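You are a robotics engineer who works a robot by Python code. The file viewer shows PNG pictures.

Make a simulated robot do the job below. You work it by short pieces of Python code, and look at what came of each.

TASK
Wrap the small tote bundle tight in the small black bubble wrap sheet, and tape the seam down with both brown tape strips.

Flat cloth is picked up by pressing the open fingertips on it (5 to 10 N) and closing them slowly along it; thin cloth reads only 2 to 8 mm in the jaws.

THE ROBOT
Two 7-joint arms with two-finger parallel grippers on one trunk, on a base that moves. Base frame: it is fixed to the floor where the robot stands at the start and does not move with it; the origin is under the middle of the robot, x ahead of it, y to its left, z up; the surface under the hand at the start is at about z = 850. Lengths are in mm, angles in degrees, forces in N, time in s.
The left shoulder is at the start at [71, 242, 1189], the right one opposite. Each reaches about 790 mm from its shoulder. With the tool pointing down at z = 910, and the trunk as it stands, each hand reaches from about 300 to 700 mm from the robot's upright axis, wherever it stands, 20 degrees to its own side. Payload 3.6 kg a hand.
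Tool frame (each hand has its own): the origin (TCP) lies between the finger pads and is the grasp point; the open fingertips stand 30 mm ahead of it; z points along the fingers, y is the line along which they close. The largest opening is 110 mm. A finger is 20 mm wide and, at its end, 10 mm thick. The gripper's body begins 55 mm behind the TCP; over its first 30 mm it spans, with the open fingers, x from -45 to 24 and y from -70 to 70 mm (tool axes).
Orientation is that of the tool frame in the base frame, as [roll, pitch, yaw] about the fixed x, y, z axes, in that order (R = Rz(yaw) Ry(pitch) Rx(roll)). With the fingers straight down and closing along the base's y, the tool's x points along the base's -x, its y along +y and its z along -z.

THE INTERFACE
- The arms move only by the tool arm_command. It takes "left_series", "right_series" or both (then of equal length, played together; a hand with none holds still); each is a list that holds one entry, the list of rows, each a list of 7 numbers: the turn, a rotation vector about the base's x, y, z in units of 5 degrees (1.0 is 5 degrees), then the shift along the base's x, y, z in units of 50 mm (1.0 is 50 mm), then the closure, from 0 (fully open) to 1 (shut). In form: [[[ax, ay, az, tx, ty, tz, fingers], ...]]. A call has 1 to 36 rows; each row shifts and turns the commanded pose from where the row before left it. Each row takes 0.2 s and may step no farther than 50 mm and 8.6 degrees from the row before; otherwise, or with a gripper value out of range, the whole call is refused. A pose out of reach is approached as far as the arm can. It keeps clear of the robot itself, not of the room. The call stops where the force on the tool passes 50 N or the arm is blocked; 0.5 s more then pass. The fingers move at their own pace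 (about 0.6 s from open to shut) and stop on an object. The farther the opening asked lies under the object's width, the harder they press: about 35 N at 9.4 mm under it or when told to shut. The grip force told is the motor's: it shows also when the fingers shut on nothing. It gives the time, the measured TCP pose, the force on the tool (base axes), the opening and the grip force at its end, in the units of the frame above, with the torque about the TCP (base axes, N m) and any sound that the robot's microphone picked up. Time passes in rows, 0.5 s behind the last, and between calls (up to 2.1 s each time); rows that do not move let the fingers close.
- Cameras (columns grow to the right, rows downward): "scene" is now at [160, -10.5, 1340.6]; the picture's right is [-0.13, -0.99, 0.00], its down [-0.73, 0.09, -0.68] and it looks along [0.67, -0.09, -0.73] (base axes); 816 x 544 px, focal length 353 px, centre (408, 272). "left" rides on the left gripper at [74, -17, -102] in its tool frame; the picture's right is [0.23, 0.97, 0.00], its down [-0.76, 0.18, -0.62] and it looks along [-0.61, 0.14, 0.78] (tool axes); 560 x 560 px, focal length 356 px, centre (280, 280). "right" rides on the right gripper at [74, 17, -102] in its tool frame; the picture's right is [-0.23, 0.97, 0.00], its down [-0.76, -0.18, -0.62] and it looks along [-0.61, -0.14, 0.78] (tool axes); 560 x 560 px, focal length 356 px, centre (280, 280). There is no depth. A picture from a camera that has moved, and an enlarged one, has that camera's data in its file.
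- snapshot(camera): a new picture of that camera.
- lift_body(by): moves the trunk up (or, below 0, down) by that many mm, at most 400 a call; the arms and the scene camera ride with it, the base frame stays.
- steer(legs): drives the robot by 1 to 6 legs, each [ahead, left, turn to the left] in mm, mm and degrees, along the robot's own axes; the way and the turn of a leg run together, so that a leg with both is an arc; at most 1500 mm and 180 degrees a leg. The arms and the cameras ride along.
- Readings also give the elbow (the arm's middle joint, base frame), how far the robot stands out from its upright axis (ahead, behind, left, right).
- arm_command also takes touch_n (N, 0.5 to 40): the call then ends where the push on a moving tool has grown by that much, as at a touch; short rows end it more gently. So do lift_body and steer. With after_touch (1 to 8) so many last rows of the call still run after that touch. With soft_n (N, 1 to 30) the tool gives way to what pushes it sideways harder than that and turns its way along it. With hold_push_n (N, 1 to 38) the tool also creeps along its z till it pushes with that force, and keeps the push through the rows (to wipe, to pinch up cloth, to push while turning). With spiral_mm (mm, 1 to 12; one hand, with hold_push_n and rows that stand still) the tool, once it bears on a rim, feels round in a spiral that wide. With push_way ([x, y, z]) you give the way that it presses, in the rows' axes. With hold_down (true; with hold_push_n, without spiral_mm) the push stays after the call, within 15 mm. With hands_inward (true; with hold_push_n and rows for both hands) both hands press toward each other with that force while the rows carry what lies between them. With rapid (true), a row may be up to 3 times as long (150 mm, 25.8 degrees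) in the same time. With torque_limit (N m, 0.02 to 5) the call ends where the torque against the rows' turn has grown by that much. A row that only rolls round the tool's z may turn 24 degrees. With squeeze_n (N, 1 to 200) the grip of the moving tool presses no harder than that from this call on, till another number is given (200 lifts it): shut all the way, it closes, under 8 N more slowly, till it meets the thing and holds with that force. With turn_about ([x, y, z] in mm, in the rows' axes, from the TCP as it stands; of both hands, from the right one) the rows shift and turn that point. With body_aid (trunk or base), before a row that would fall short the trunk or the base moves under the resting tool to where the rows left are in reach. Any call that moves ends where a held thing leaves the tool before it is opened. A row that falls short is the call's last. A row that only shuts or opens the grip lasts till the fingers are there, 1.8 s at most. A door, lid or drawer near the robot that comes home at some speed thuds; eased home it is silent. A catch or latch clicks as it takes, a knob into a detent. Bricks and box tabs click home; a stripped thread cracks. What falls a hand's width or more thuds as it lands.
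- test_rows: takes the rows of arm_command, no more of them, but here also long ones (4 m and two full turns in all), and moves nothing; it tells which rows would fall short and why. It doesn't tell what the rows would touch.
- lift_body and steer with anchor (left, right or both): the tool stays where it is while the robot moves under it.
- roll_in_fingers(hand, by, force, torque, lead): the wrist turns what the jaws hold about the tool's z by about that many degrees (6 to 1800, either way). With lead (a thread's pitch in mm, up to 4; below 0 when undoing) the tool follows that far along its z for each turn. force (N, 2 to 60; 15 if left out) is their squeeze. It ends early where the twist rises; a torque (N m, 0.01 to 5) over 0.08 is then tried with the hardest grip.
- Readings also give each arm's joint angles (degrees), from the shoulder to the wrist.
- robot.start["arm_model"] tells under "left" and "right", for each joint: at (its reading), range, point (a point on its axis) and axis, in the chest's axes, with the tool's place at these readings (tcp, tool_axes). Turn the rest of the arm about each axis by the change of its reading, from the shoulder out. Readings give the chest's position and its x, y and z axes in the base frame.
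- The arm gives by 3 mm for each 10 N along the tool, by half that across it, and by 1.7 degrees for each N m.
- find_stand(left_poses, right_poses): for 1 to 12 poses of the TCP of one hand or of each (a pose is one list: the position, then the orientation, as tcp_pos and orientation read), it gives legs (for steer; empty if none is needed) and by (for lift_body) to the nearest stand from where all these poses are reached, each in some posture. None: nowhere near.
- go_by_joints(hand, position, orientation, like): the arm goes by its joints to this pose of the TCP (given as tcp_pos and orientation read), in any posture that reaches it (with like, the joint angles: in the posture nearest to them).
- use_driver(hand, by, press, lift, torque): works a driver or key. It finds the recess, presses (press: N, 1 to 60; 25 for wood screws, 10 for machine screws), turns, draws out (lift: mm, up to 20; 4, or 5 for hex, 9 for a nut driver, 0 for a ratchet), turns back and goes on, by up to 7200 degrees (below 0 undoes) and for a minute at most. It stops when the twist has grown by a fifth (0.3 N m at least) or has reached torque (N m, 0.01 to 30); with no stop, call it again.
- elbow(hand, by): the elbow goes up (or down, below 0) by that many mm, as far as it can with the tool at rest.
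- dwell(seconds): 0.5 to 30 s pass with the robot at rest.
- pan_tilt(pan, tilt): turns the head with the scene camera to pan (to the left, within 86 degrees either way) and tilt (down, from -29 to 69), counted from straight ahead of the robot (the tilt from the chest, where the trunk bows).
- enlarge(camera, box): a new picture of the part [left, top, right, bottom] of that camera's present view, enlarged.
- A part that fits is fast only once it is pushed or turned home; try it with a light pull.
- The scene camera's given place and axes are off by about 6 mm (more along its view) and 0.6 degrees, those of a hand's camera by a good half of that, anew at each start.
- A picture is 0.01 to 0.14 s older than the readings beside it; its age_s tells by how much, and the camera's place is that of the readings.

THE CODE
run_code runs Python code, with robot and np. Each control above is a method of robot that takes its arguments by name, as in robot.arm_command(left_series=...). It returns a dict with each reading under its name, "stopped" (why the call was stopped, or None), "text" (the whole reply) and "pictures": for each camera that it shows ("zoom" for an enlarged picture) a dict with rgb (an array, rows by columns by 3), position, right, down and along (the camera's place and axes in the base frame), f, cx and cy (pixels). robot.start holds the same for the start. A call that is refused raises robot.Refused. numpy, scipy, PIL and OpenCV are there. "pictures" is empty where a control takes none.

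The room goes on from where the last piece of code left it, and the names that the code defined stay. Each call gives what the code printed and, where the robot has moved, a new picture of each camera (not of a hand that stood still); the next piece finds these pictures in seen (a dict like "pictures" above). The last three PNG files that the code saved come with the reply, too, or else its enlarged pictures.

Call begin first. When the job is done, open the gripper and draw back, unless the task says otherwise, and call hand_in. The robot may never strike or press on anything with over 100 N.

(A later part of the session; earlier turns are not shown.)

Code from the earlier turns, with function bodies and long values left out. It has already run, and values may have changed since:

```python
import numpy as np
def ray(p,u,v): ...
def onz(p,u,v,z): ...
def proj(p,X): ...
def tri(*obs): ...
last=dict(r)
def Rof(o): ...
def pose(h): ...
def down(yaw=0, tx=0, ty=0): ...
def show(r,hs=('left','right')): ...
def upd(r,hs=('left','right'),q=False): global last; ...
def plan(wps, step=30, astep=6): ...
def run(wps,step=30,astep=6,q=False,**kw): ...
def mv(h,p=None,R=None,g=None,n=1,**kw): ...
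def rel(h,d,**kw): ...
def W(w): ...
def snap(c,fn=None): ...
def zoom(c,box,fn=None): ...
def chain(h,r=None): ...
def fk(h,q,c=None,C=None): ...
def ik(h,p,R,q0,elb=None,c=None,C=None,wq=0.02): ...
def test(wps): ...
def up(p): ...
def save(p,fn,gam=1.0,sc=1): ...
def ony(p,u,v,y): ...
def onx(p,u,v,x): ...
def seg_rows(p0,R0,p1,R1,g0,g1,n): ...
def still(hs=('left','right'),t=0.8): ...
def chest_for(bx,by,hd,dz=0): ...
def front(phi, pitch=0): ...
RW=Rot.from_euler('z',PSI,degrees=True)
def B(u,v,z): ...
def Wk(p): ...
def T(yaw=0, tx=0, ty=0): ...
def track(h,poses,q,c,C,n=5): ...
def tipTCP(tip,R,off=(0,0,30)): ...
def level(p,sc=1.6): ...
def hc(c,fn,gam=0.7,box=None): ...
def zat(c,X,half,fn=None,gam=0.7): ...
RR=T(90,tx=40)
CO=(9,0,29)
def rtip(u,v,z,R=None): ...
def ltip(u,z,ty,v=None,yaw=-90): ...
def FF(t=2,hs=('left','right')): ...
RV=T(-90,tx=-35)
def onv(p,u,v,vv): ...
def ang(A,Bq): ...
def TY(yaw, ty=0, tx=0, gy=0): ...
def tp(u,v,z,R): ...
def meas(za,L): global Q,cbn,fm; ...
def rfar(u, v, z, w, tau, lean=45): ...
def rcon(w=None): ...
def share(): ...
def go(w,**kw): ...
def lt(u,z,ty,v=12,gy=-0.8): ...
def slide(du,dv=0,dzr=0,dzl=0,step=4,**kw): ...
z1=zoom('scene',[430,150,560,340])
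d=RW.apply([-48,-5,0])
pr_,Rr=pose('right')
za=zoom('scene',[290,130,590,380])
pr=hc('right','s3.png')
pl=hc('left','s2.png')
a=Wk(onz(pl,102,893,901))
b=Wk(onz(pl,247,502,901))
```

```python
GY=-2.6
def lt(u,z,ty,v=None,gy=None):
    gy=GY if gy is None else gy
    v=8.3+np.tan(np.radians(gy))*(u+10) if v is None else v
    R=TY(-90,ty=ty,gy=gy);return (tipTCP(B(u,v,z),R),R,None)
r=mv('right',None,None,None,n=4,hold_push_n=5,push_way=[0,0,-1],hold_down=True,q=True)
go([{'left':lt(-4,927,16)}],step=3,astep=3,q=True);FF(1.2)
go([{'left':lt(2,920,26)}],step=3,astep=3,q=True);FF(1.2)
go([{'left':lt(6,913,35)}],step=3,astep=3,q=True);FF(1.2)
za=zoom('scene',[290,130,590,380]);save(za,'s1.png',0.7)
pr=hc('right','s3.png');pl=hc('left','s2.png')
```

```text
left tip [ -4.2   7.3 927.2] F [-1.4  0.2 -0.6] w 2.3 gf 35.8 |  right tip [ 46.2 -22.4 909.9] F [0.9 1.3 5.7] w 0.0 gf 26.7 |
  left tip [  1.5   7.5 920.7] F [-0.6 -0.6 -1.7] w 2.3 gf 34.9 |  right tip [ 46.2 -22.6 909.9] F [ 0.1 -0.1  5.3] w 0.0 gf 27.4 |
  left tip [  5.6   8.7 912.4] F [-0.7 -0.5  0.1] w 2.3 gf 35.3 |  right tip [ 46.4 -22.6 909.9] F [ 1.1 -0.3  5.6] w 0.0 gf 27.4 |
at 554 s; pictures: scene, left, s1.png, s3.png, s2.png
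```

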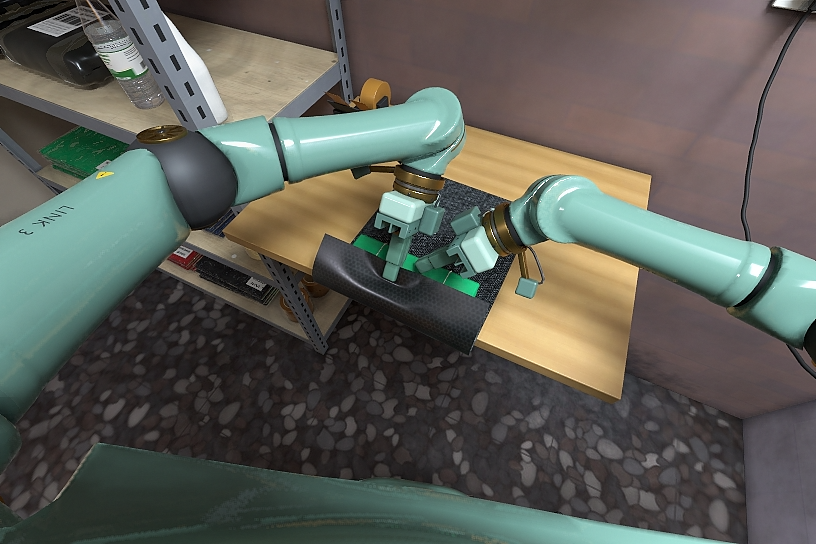

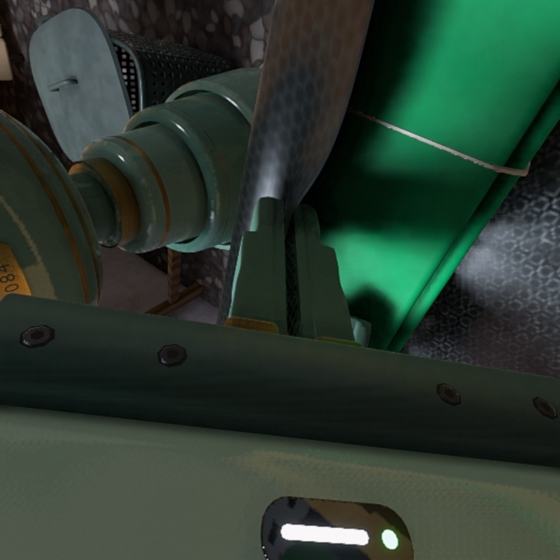

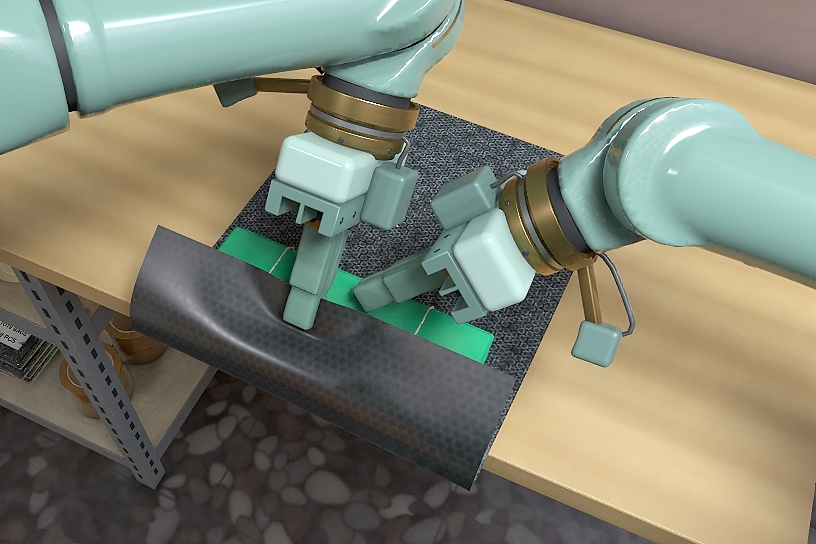

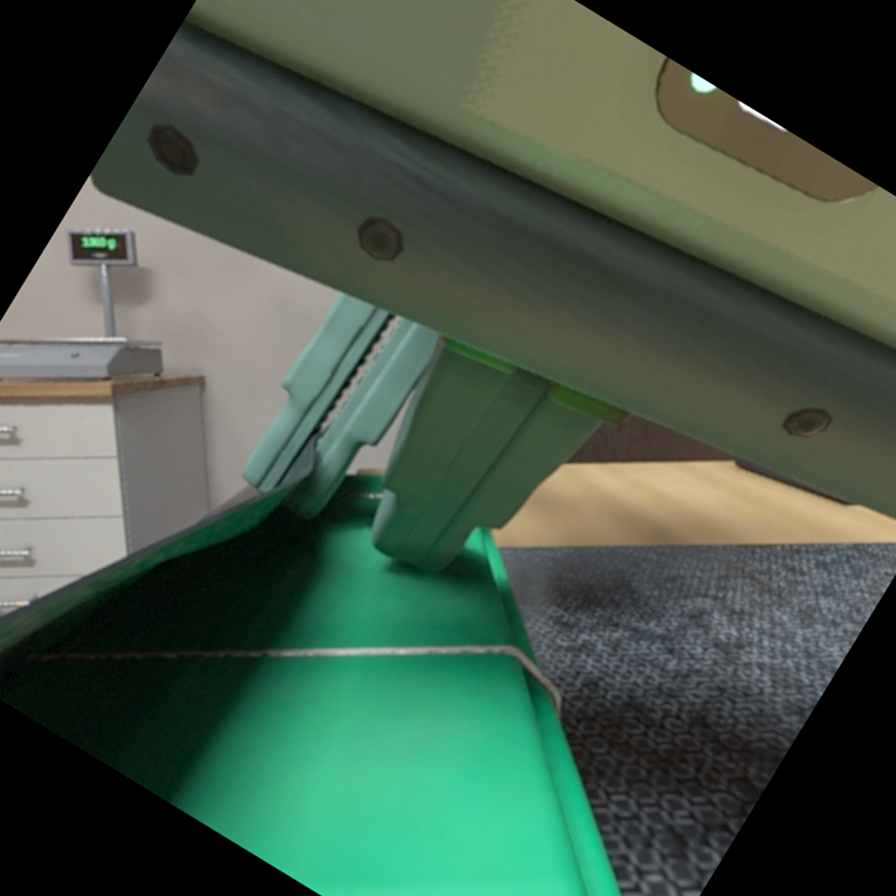

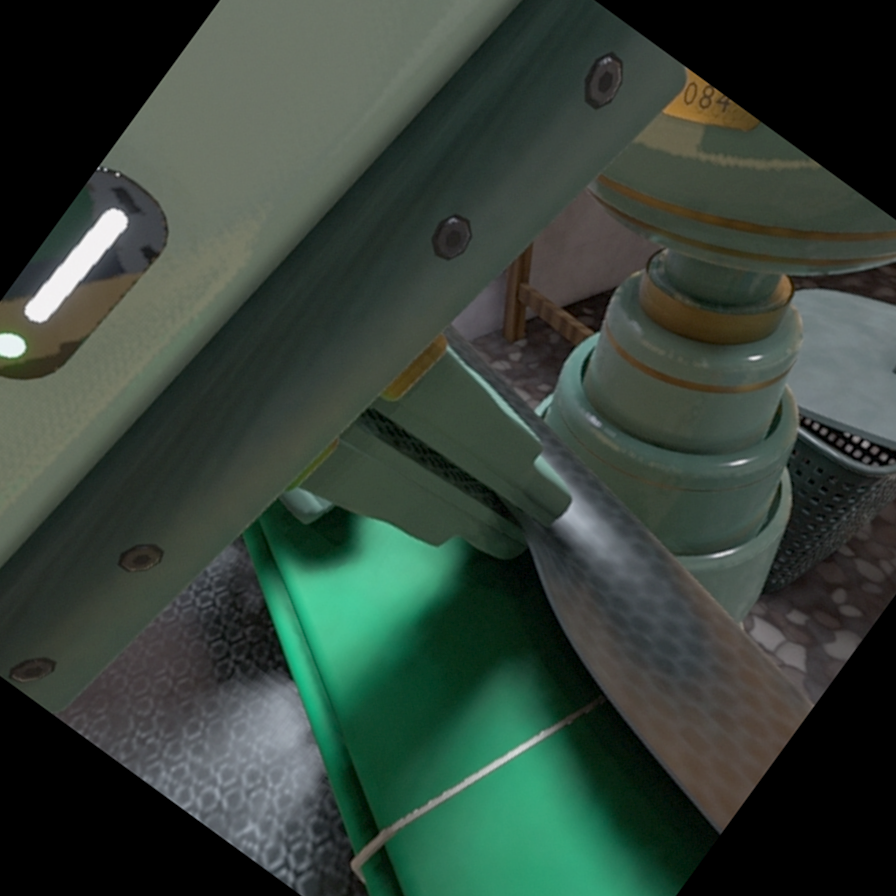

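```python
for u in (8,10):
    go([{'left':lt(u,912.5,36)}],step=1,astep=3,q=True);f=FF(1.5)
    print(last['left_mean force'],last['right_mean force'])
    if last['left_mean force'][0]<-1.8: break
za=zoom('scene',[290,130,590,380]);save(za,'s1.png',0.7)
pr=hc('right','s3.png')
```

```text
left tip [  8.2   7.4 913.4] F [-1.7  0.5 -0.4] w 2.3 gf 35.3 |  right tip [ 46.8 -22.7 909.9] F [ 2.1 -1.3  4.9] w 0.0 gf 27.5 |
[-1.57, 0.33, -0.03] [1.85, -0.2, 5.11]
  left tip [ 10.3   7.6 911.5] F [-1.7  0.6 -0.1] w 2.3 gf 35.3 |  right tip [ 47.1 -21.5 908.9] F [ 1.7 -1.5  5.8] w 0.0 gf 27.7 |
[-1.88, -0.01, 0.02] [2.4, -0.43, 5.33]
at 559 s; pictures: scene, left, s1.png, s3.png
```

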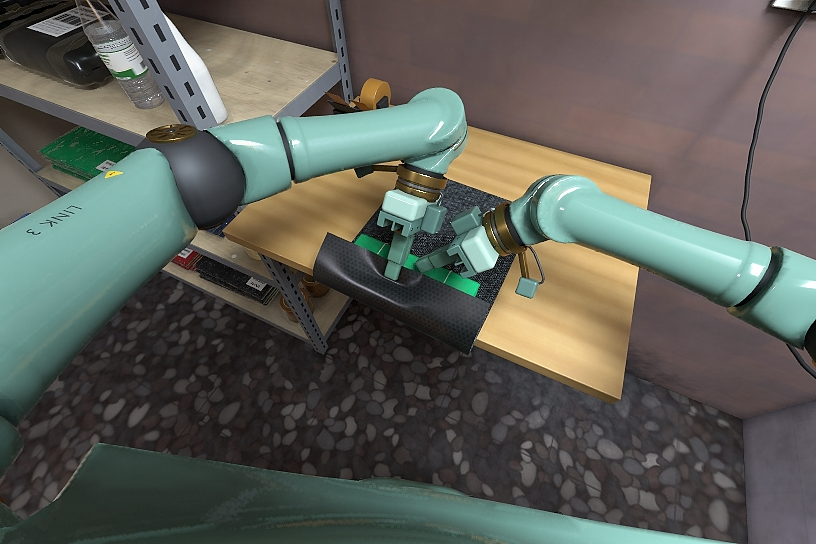

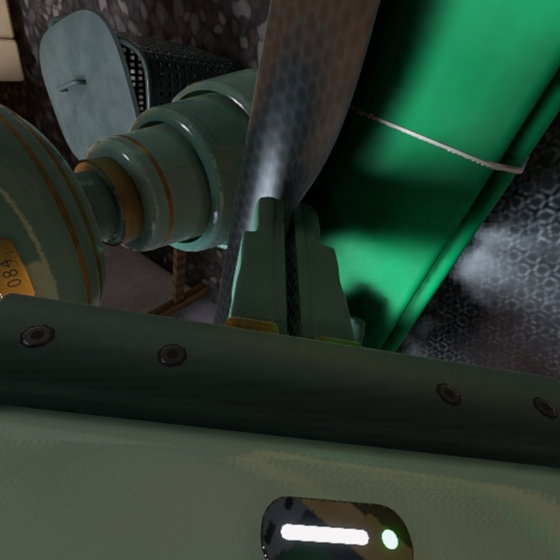

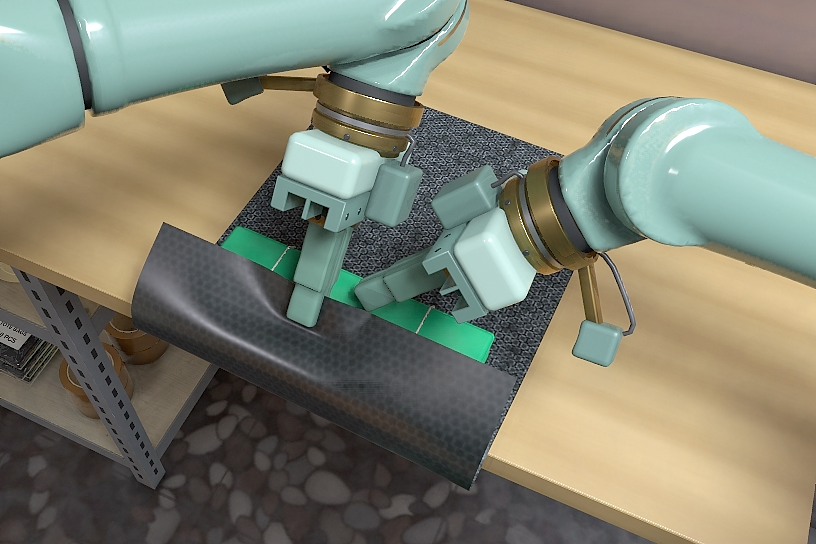

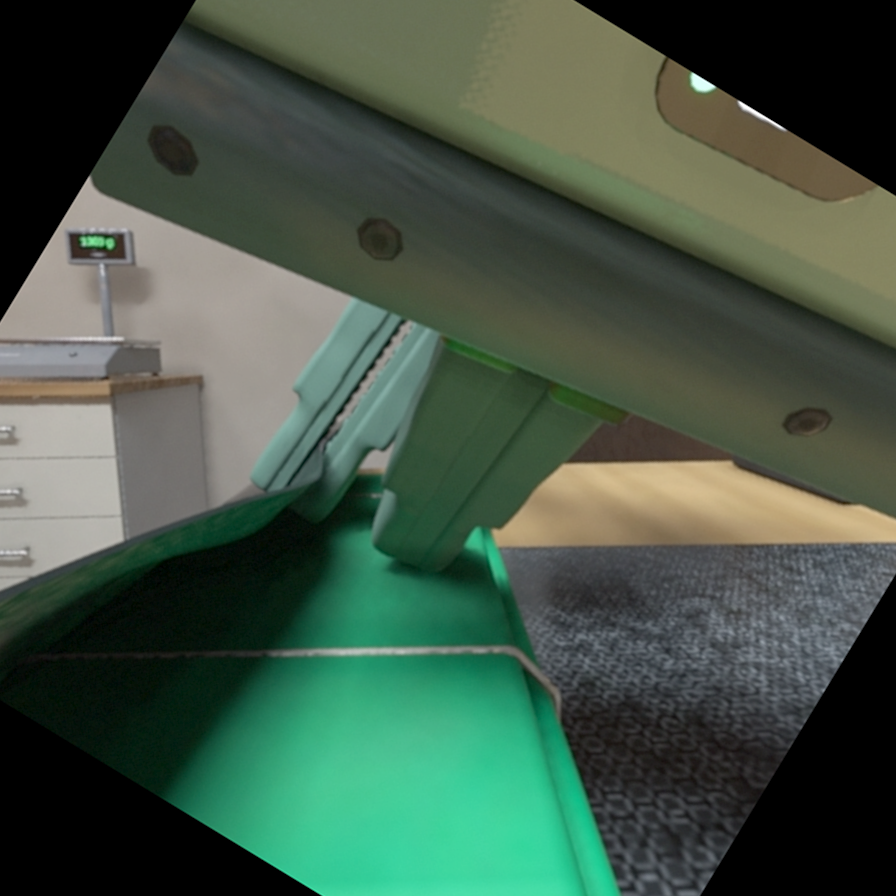

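```python
off=np.array([2.6,1.4,0])
for px in [(345,306),(365,313),(400,330),(450,351)]:
    out=[]
    for z in (912,918,924,930):
        X=onz(za,*px,z)+RW.apply(off);out.append((Wk(X).round(0).tolist(),np.round(proj(pr,X)).tolist()))
    print(px,out)
```

```text
(345, 306) [([35.0, -13.0, 912.0], [359.0, 503.0]), ([31.0, -14.0, 918.0], [344.0, 484.0]), ([27.0, -16.0, 924.0], [329.0, 464.0]), ([24.0, -18.0, 930.0], [313.0, 443.0])]
(365, 313) [([35.0, -28.0, 912.0], [357.0, 519.0]), ([32.0, -29.0, 918.0], [341.0, 497.0]), ([28.0, -31.0, 924.0], [324.0, 475.0]), ([24.0, -32.0, 930.0], [307.0, 452.0])]
(400, 330) [([33.0, -56.0, 912.0], [336.0, 557.0]), ([29.0, -57.0, 918.0], [316.0, 531.0]), ([25.0, -58.0, 924.0], [295.0, 504.0]), ([22.0, -59.0, 930.0], [273.0, 475.0])]
(450, 351) [([32.0, -93.0, 912.0], [300.0, 649.0]), ([28.0, -93.0, 918.0], [270.0, 612.0]), ([25.0, -94.0, 924.0], [239.0, 573.0]), ([21.0, -95.0, 930.0], [206.0, 532.0])]
at 559 s; pictures: none, as the robot has not moved
```

```python
p,R,_=lt(11.5,903,36)
r=mv('left',p,R,None,step=1,touch_n=2.5)
FF(1.5);print(last['left_mean force'],last['right_mean force'])
pr=hc('right','s3.png')
```

```text
t 560.5 stopped stopped in row 7 (left hand): the force on the tool changed by as much as was asked; the commanded pose now lies on the row's line, as far along as the tool got
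  left pos [392.0, -113.3, 931.1] ori [-143.8, -0.3, 89.6] F [-1.6, 0.4, 2.6] w 2.3 gf 35.1 elb [259.2, 28.8, 1133.9]
  left tip [  8.1   6.7 906.9] F [-2.3  0.6  2.8] w 2.3 gf 35.0 |  right tip [ 46.8 -21.6 908.9] F [ 3.1 -0.3  4.5] w 0.0 gf 27.7 |
[-2.36, 0.28, 2.02] [2.1, -0.33, 5.15]
at 562 s; pictures: scene, left, s3.png
```

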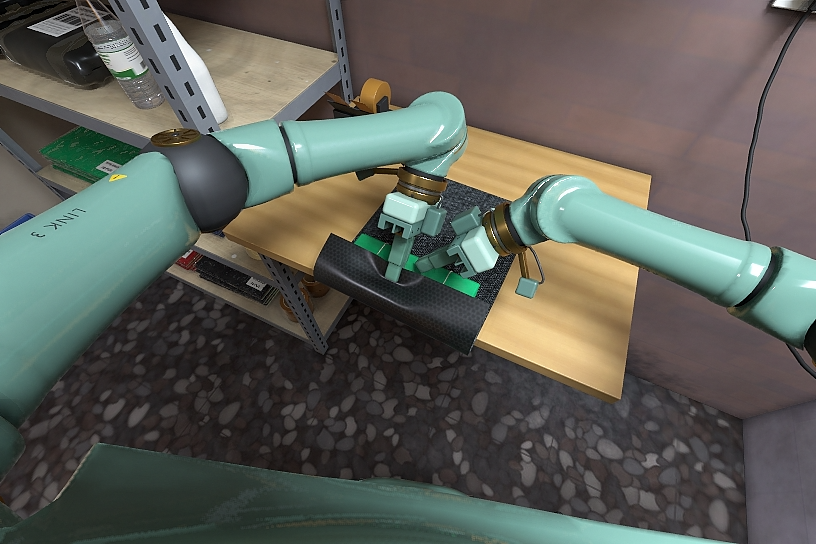

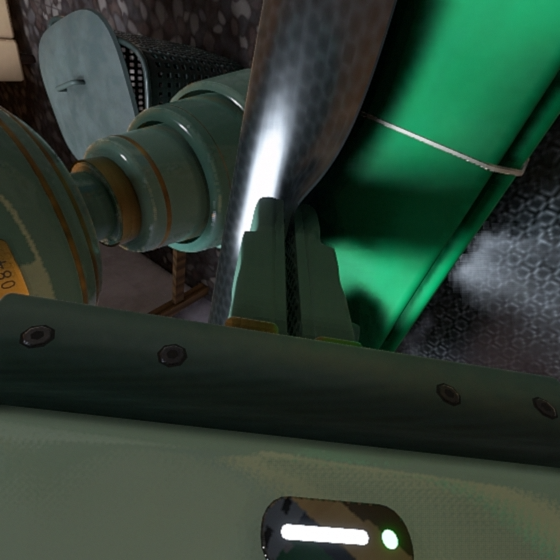

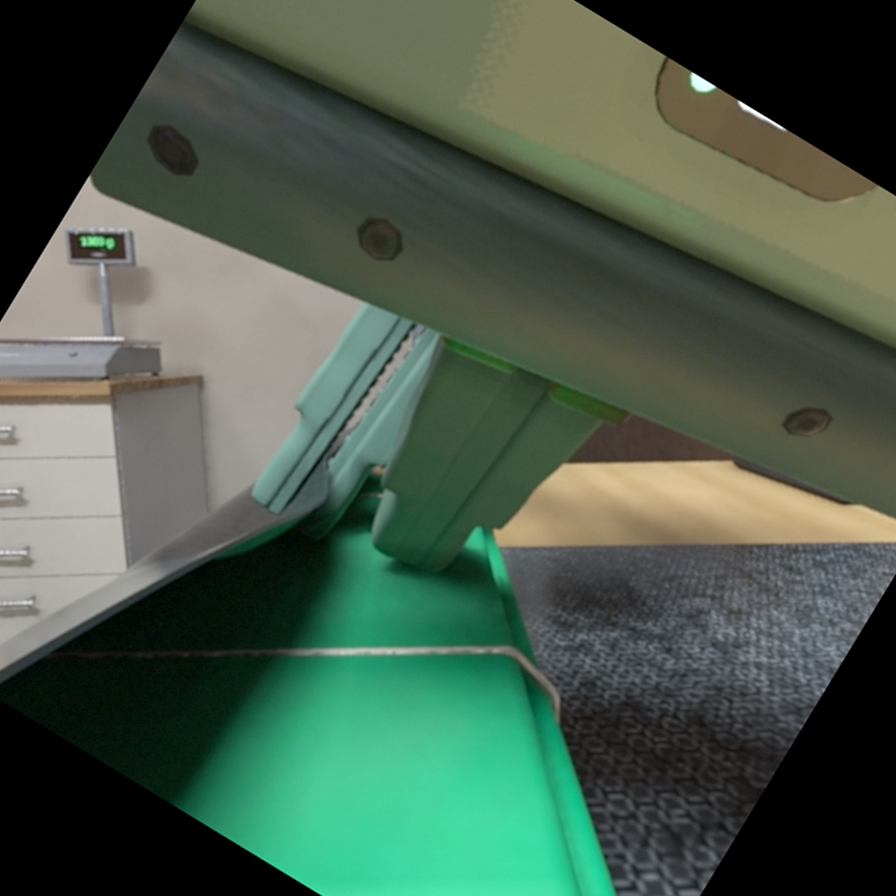

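```python
r=mv('left',None,None,None,n=5,hold_push_n=6,push_way=[0,0,-1],hold_down=True,q=True)
FF(1);print(last['left_mean force'],last['right_mean force'])
print(CO,RR.as_euler('xyz',degrees=True))
RR=TY(90,tx=42,gy=GY)
go([{'right':(pose('right')[0]+[0,0,6],None,None),'step':2},{'right':(pose('right')[0]+[0,-4,30],None,None),'step':6},{'right':(rtip(13,-32,935),RR,None),'step':8}])
FF(1.2);print(last['left_mean force'],last['right_mean force'])
za=zoom('scene',[290,130,590,380]);save(za,'s1.png',0.7)
pr=hc('right','s3.png')
```

```text
left tip [  9.9   7.5 907.3] F [-2.1  1.2  5.3] w 2.3 gf 34.7 |  right tip [ 47.2 -21.4 908.9] F [ 2.7 -0.1  5.4] w 0.0 gf 27.4 |
[-3.09, 1.58, 5.96] [3.12, 0.28, 5.0]
(9, 0, 29) [180.   40.  -87.7]
t 567.7 stopped None
  right pos [378.9, -165.1, 960.7] ori [179.6, 41.2, -90.3] F [0.1, 0.4, 0.8] w 0.0 gf 26.7 elb [432.1, -575.3, 1108.9]
  left tip [ 11.5   6.4 906.3] F [0.5 1.1 8.3] w 2.3 gf 35.2 |  right tip [ 11.8 -27.1 940.2] F [0.2 0.7 0.3] w 0.0 gf 27.1 |
[0.13, 0.97, 6.15] [-0.11, -0.08, 0.0]
at 569 s; pictures: scene, right, s1.png, s3.png
```

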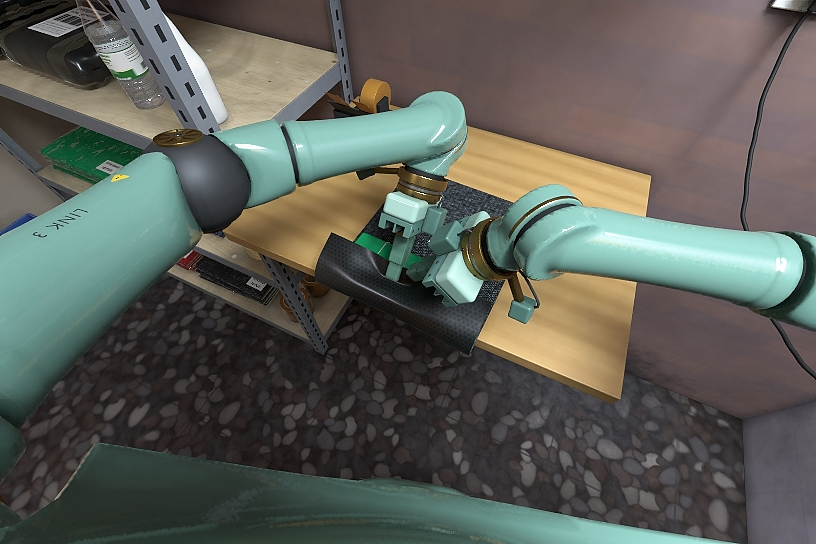

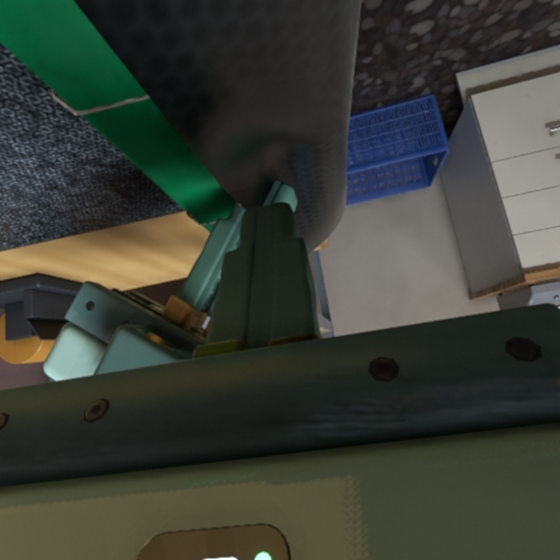

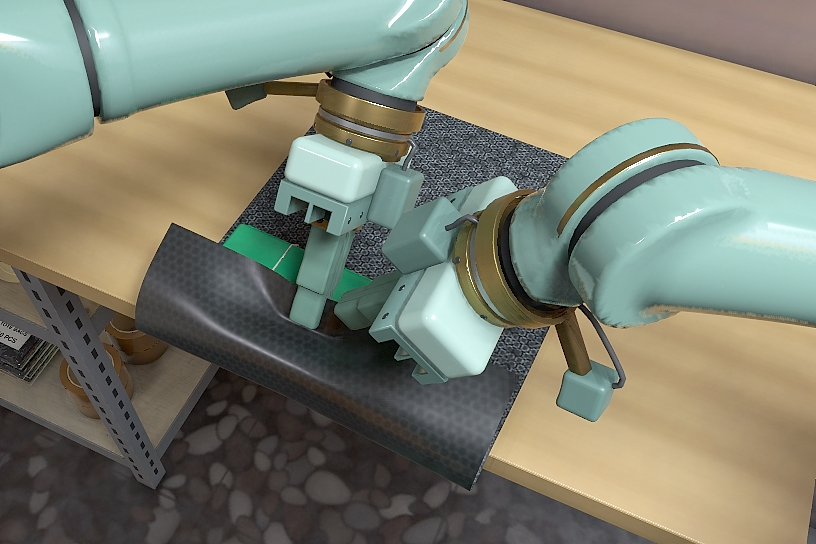

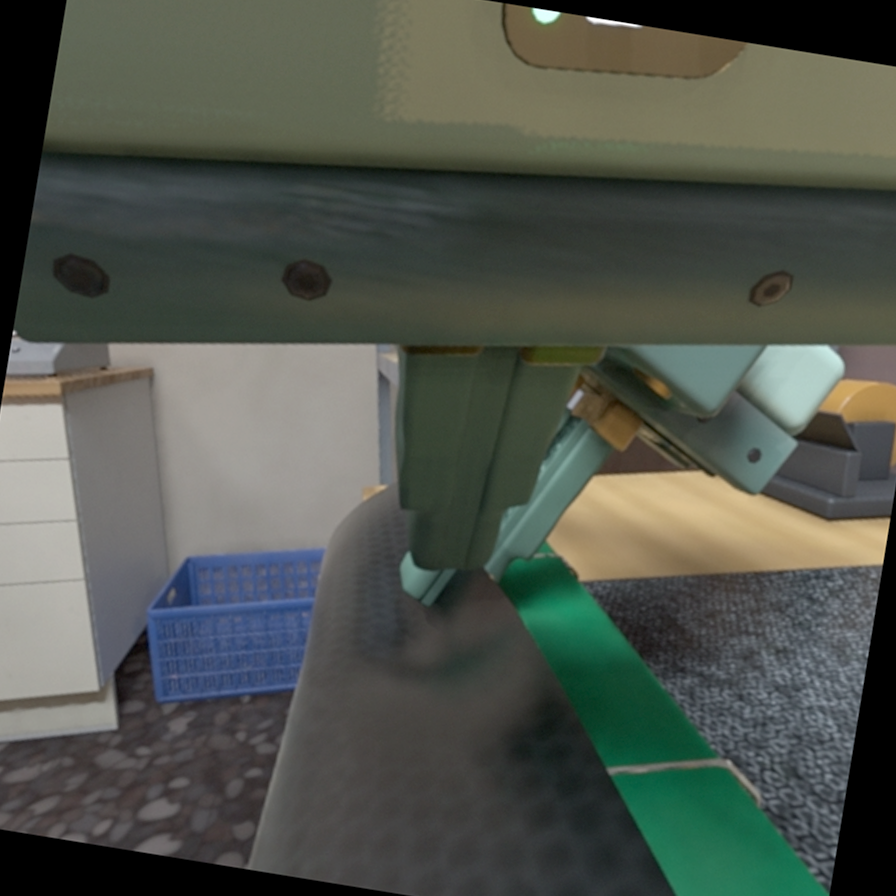

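```python
go([{'right':(rtip(15,-27,920),RR,None),'step':5}],q=True)
r=mv('right',rtip(15,-27,900),RR,None,step=1.5,touch_n=3.5)
FF(1.2);print(last['left_mean force'],last['right_mean force'],rcon())
pr=hc('right','s3.png')
```

```text
t 573.7 stopped stopped in row 13 (right hand): the force on the tool changed by as much as was asked; the commanded pose now lies on the row's line, as far along as the tool got
  right pos [382.7, -157.3, 931.5] ori [179.6, 42.2, -90.3] F [-0.7, -0.2, 2.5] w 0.0 gf 26.7 elb [421.0, -572.2, 1088.8]
  left tip [ 12.    7.2 906.2] F [0.9 1.5 6.2] w 2.3 gf 35.0 |  right tip [ 15.6 -17.7 909.4] F [0.2 0.4 2.4] w 0.0 gf 26.8 |
[1.49, 1.18, 6.62] [-0.38, 0.37, 2.38] (array([ 23.2, -25.4, 904. ]), array([  7.3, -24.7, 904.1]))
at 575 s; pictures: scene, right, s3.png
```

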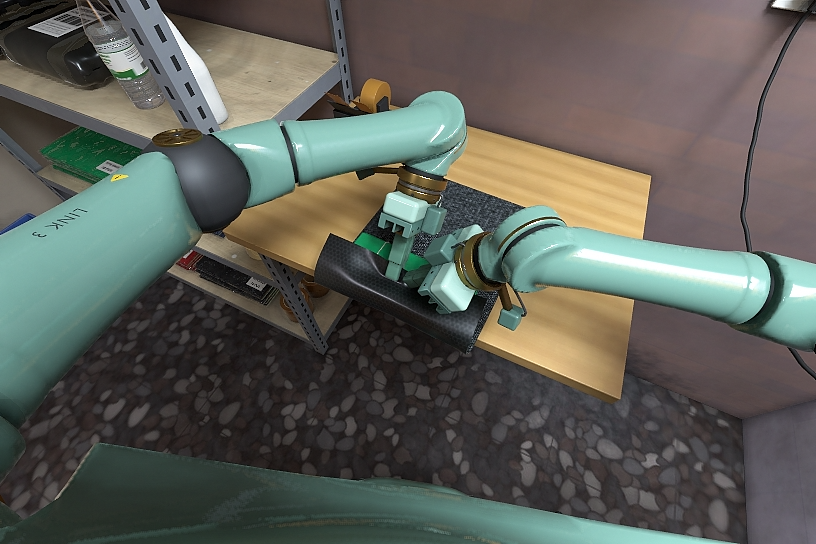

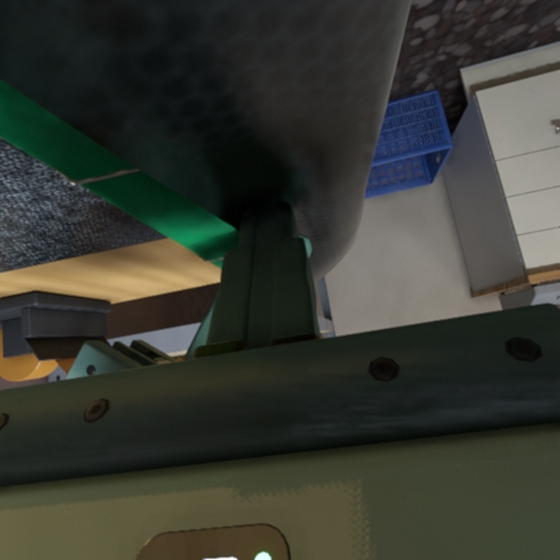

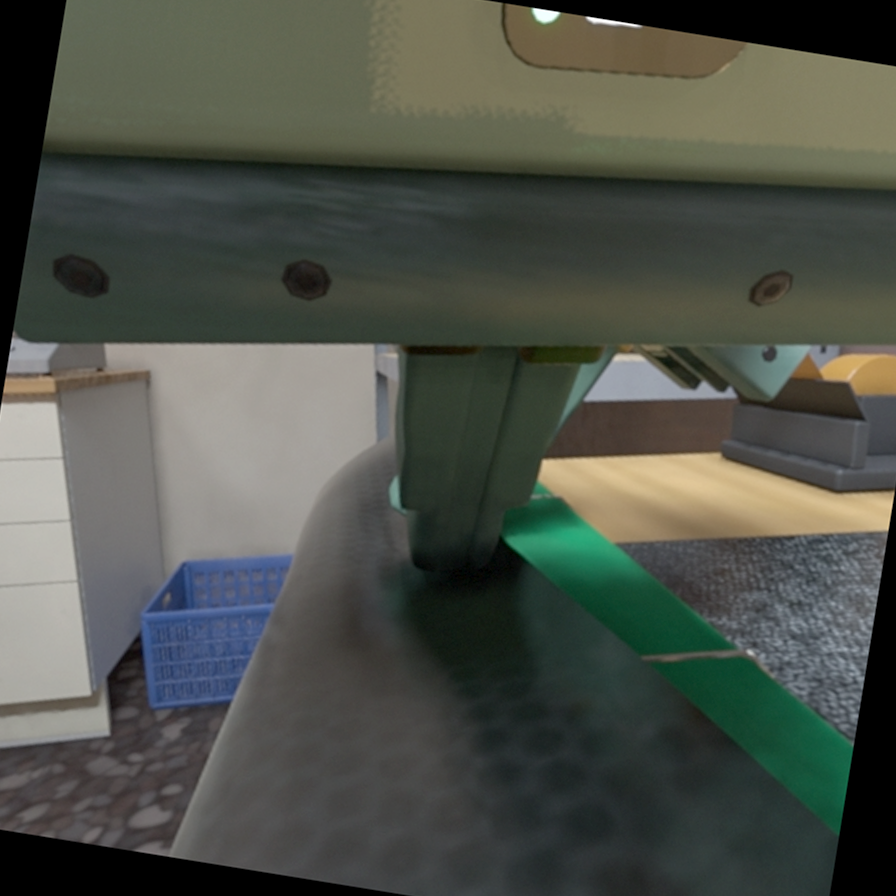

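```python
r=mv('right',None,None,None,n=5,hold_push_n=8,push_way=[0,0,-1],hold_down=True,q=True)
FF(1);print(last['left_mean force'],last['right_mean force'],rcon())
p,R=pose('left')
go([{'left':(p+[0,0,2.5],R,None),'n':2},{'left':(p+[0,0,4],R,W(9)),'n':3},{'left':(None,None,None),'n':2}],q=True)
FF(1)
p,R=pose('left')
go([{'left':(p+R.apply([0,0,-12])+RW.apply([8,0,-1]),R,None),'step':4},{'left':(p+R.apply([0,0,-35])+RW.apply([10,8,0]),R,None),'step':6}],q=True)
FF(1)
za=zoom('scene',[290,130,590,380]);save(za,'s1.png',0.7)
pr=hc('right','s3.png');pl=hc('left','s2.png')
```

```text
left tip [ 10.9   7.2 906. ] F [1.4 1.  6.3] w 2.3 gf 34.9 |  right tip [ 15.7 -17.5 909. ] F [-1.   1.6  7.5] w 0.0 gf 27.2 |
[2.05, 0.82, 5.97] [-0.83, 1.39, 7.62] (array([ 23.4, -25.1, 903.6]), array([  7.4, -24.4, 903.7]))
  left tip [ 10.5   5.9 908. ] F [-0.3  0.4  1.8] w 8.5 gf 0.1 |  right tip [ 16.8 -17.2 906.3] F [1.6 0.1 7.6] w 0.0 gf 27.4 |
  left tip [ 40.5  14.5 936.6] F [ 0.4  0.2 -0.9] w 8.6 gf 0.1 |  right tip [ 16.9 -17.2 906.3] F [ 0.8 -0.   8.8] w 0.0 gf 27.0 |
at 583 s; pictures: scene, left, s1.png, s3.png, s2.png
```

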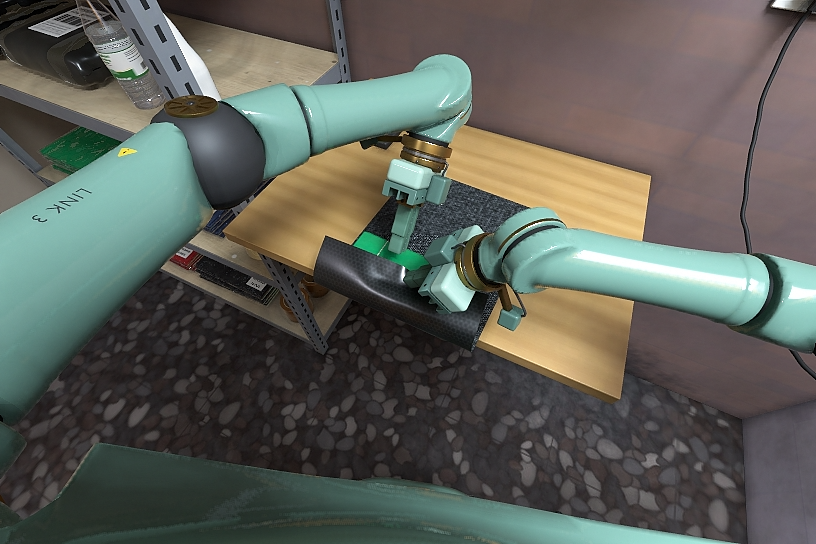

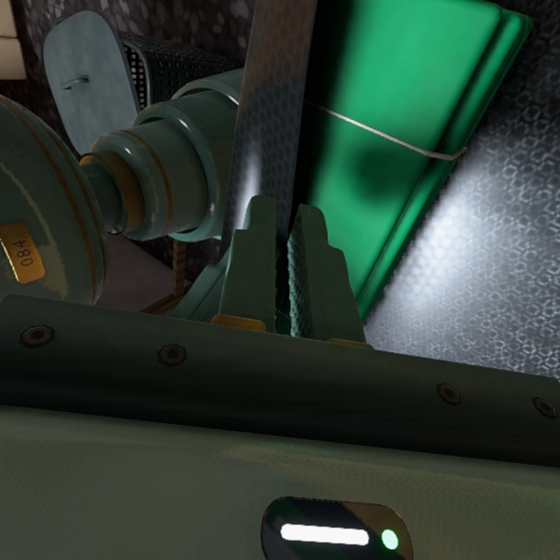

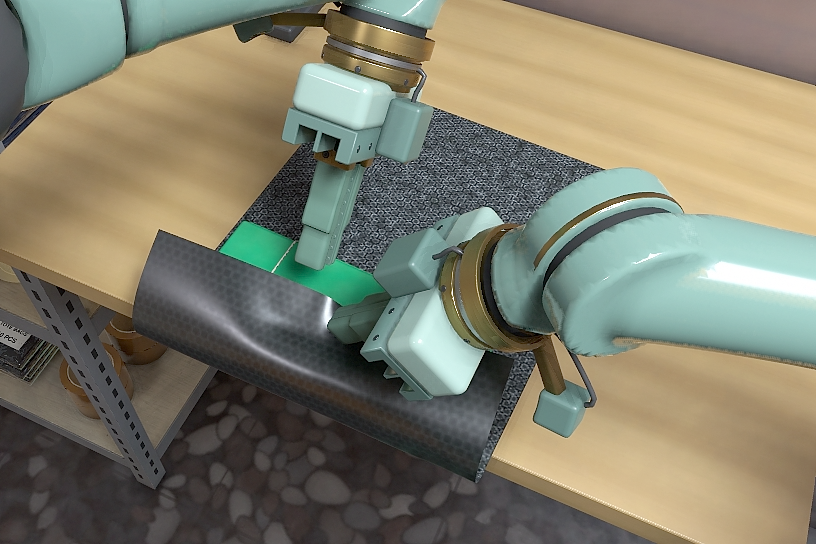

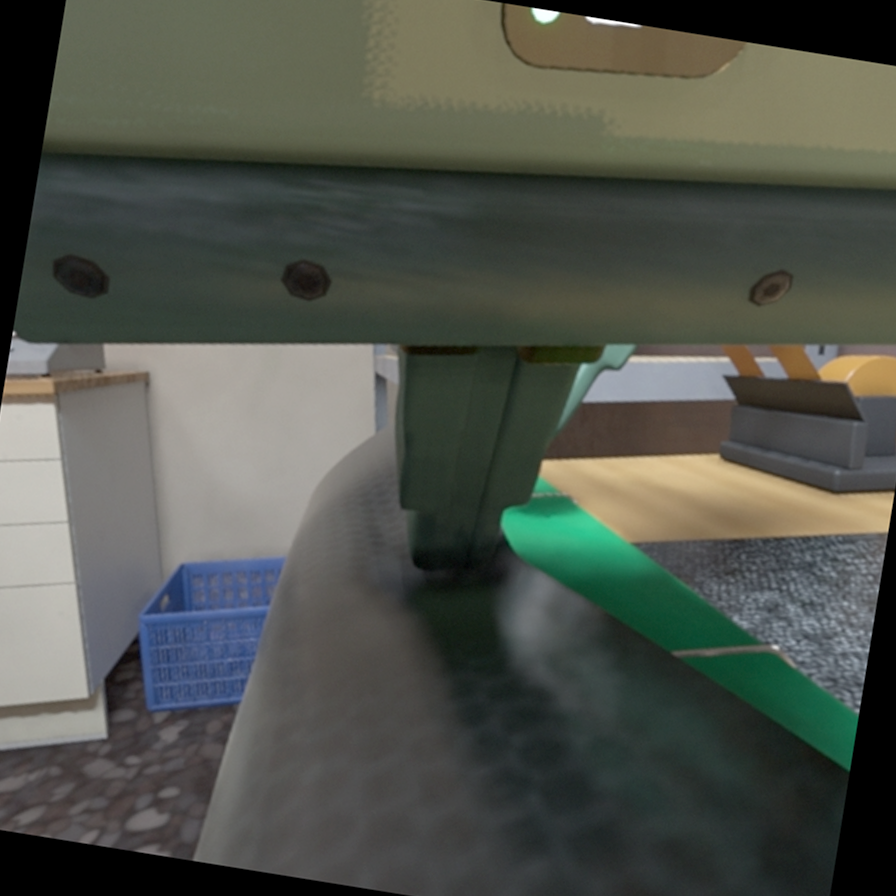

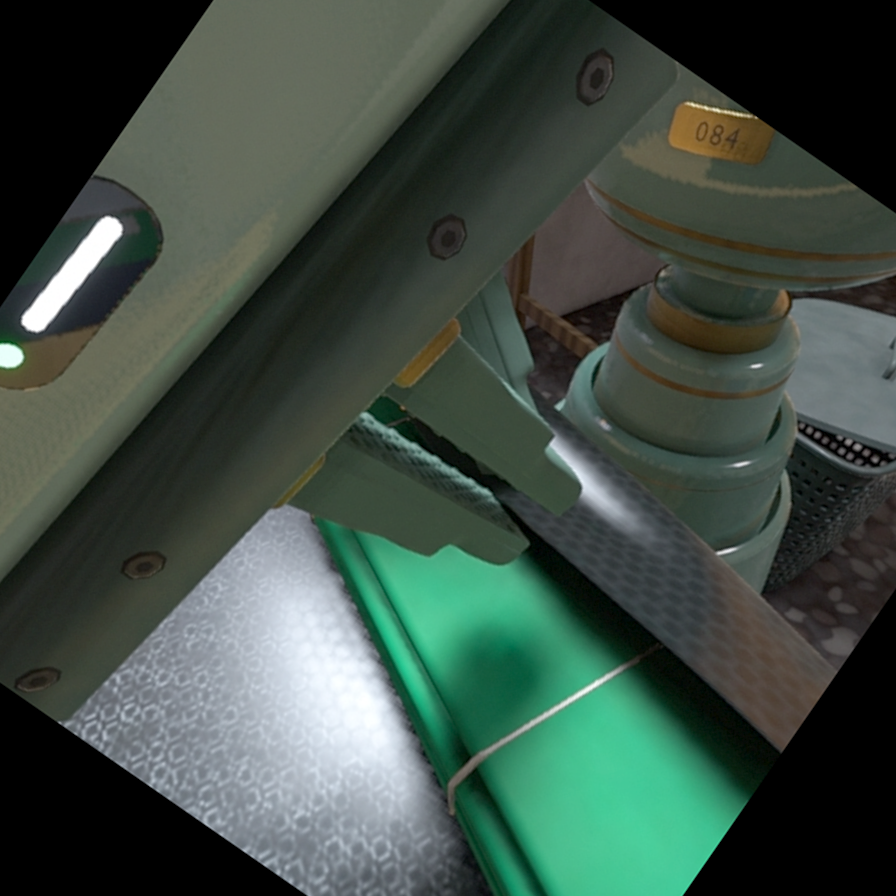

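```python
p,R=pose('left')
w=[{'left':(B(50,60,1010),TY(-90,ty=10),W(80))},{'left':(B(20,215,1000),RV,W(110))},{'left':(B(15,225,915),RV,None)}]
go(w,step=20)
FF(1);print(rcon())
za=zoom('scene',[290,130,590,380]);save(za,'s1.png',0.7)
pl=hc('left','s2.png')
```

```text
t 587.4 stopped None
  left pos [373.7, 106.3, 915.9] ori [-179.8, 34.9, 92.1] F [-0.7, -0.2, 0.4] w 109.9 gf 0.0 elb [81.4, 178.6, 1080.7]
  left tip [ 16.6 208.7 891.7] F [-0.7  0.3 -0.3] w 109.9 gf 0.1 |  right tip [ 16.9 -17.2 906.3] F [ 1.7 -0.8  8.6] w 0.0 gf 27.0 |
(array([ 24.6, -24.9, 900.9]), array([  8.6, -24.2, 900.9]))
at 588 s; pictures: scene, left, s1.png, s2.png
```

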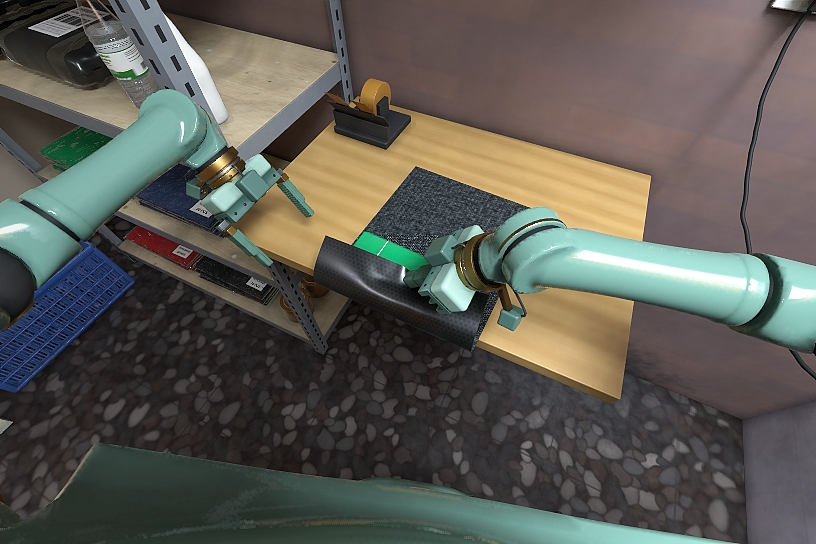

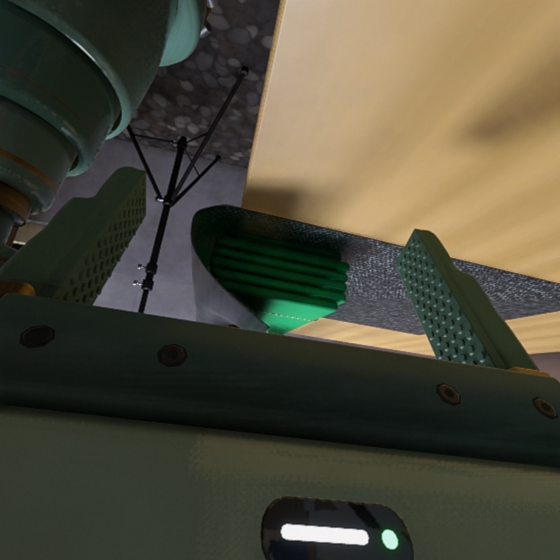

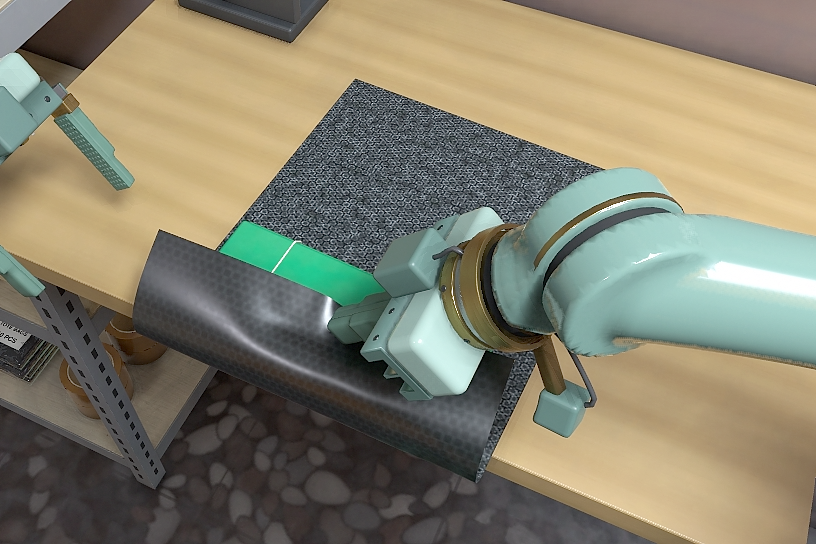

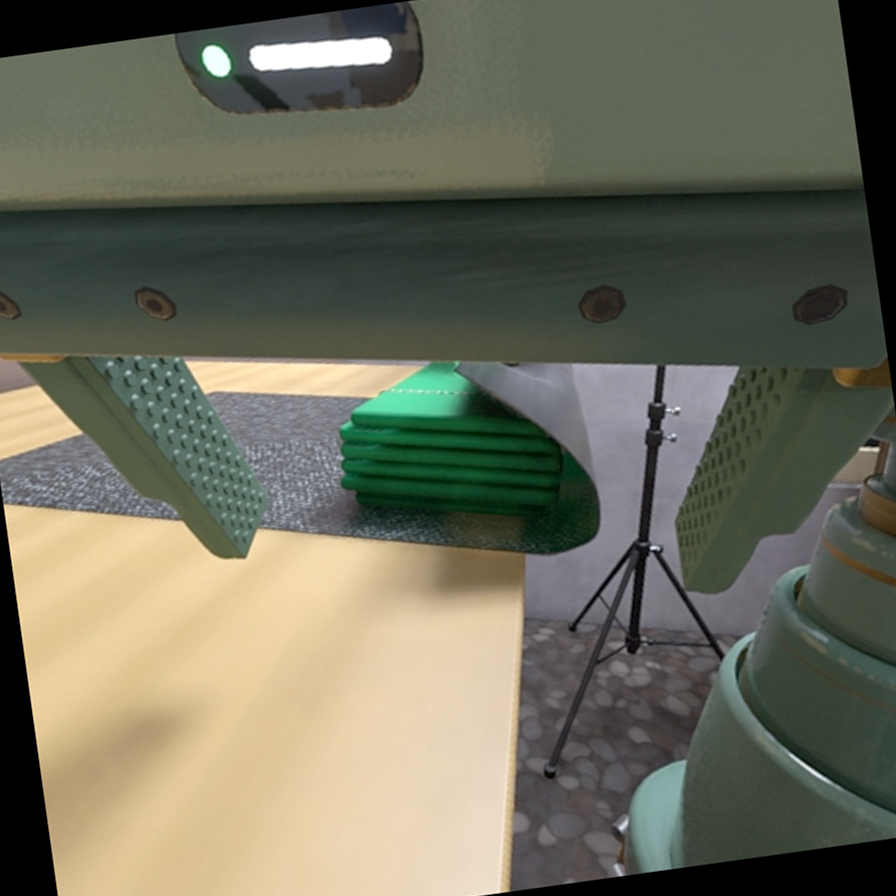

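```python
z2=level(zoom('left',[170,170,370,370]));save(z2,'s2.png',0.6)
for n,px in dict(farface=(341,432),nearface=(561,447),topfar=(352,413),botfar=(357,503),botnear=(556,512)).items(): print(n,onv(pl,*px,101))
for n,px in dict(Unear=(599,510),Ubot=(545,554),flapcorner=(456,368),tableedge=(525,556)).items(): print(n,onv(pl,*px,133))
a=Wk(onz(za,356,79,852));b=Wk(onz(za,600,168,852));print('sheet far edge',a,b,ang(b,a)-90)
a=Wk(onz(za,220,248,852));b=Wk(onz(za,356,79,852));print('sheet left edge',a,b,ang(a,b))
a=Wk(onz(za,492,456,852));b=Wk(onz(za,534,369,852));print('sheet right edge',a,b,ang(a,b))
a=Wk(onz(za,243,220,901));b=Wk(onz(za,372,273,901));print('bundle far edge',a,b,ang(b,a)-90)
a=Wk(onz(pr,572,497,901));b=Wk(onz(pr,857,712,901));print('bundle far edge rc',a,b,ang(b,a)-90)
a=Wk(onz(pr,675,654,902));b=Wk(onz(pr,773,648,902));print('band R',a,b,ang(a,b))
print(tri((za,160,230),(pl,456,368)),Wk(tri((za,160,230),(pl,456,368))[0]))
```

```text
farface [ 85.3 101.  886.4]
nearface [-14.6 101.  883.5]
topfar [ 79.6 101.  895.6]
botfar [ 79.4 101.  851.4]
botnear [-14.1 101.  852.6]
Unear [-28.6 133.  868.2]
Ubot [ -8.9 133.  847.6]
flapcorner [ 27.8 133.  922.3]
tableedge [ -0.9 133.  846.1]
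sheet far edge [323.8 110.9 852. ] [ 308.  -142.1  852. ] -3.5900000000000034
sheet left edge [ 77.7 124.1 852. ] [323.8 110.9 852. ] -3.07
sheet right edge [  -2.1 -145.6  852. ] [  78.9 -151.1  852. ] -3.92
bundle far edge [ 78.6  96.5 901. ] [ 74.8 -16.1 901. ] -1.9200000000000017
bundle far edge rc [ 78.3  35.9 901. ] [ 69.2 -94.9 901. ] -3.9599999999999937
band R [ 50.5 -75.9 902. ] [ 69.3 -77.3 902. ] -4.41
(array([388.4,  16.7, 923. ]), [0.4, 0.4]) [ 27.7 135.7 923. ]
at 588 s; pictures: s2.png
```

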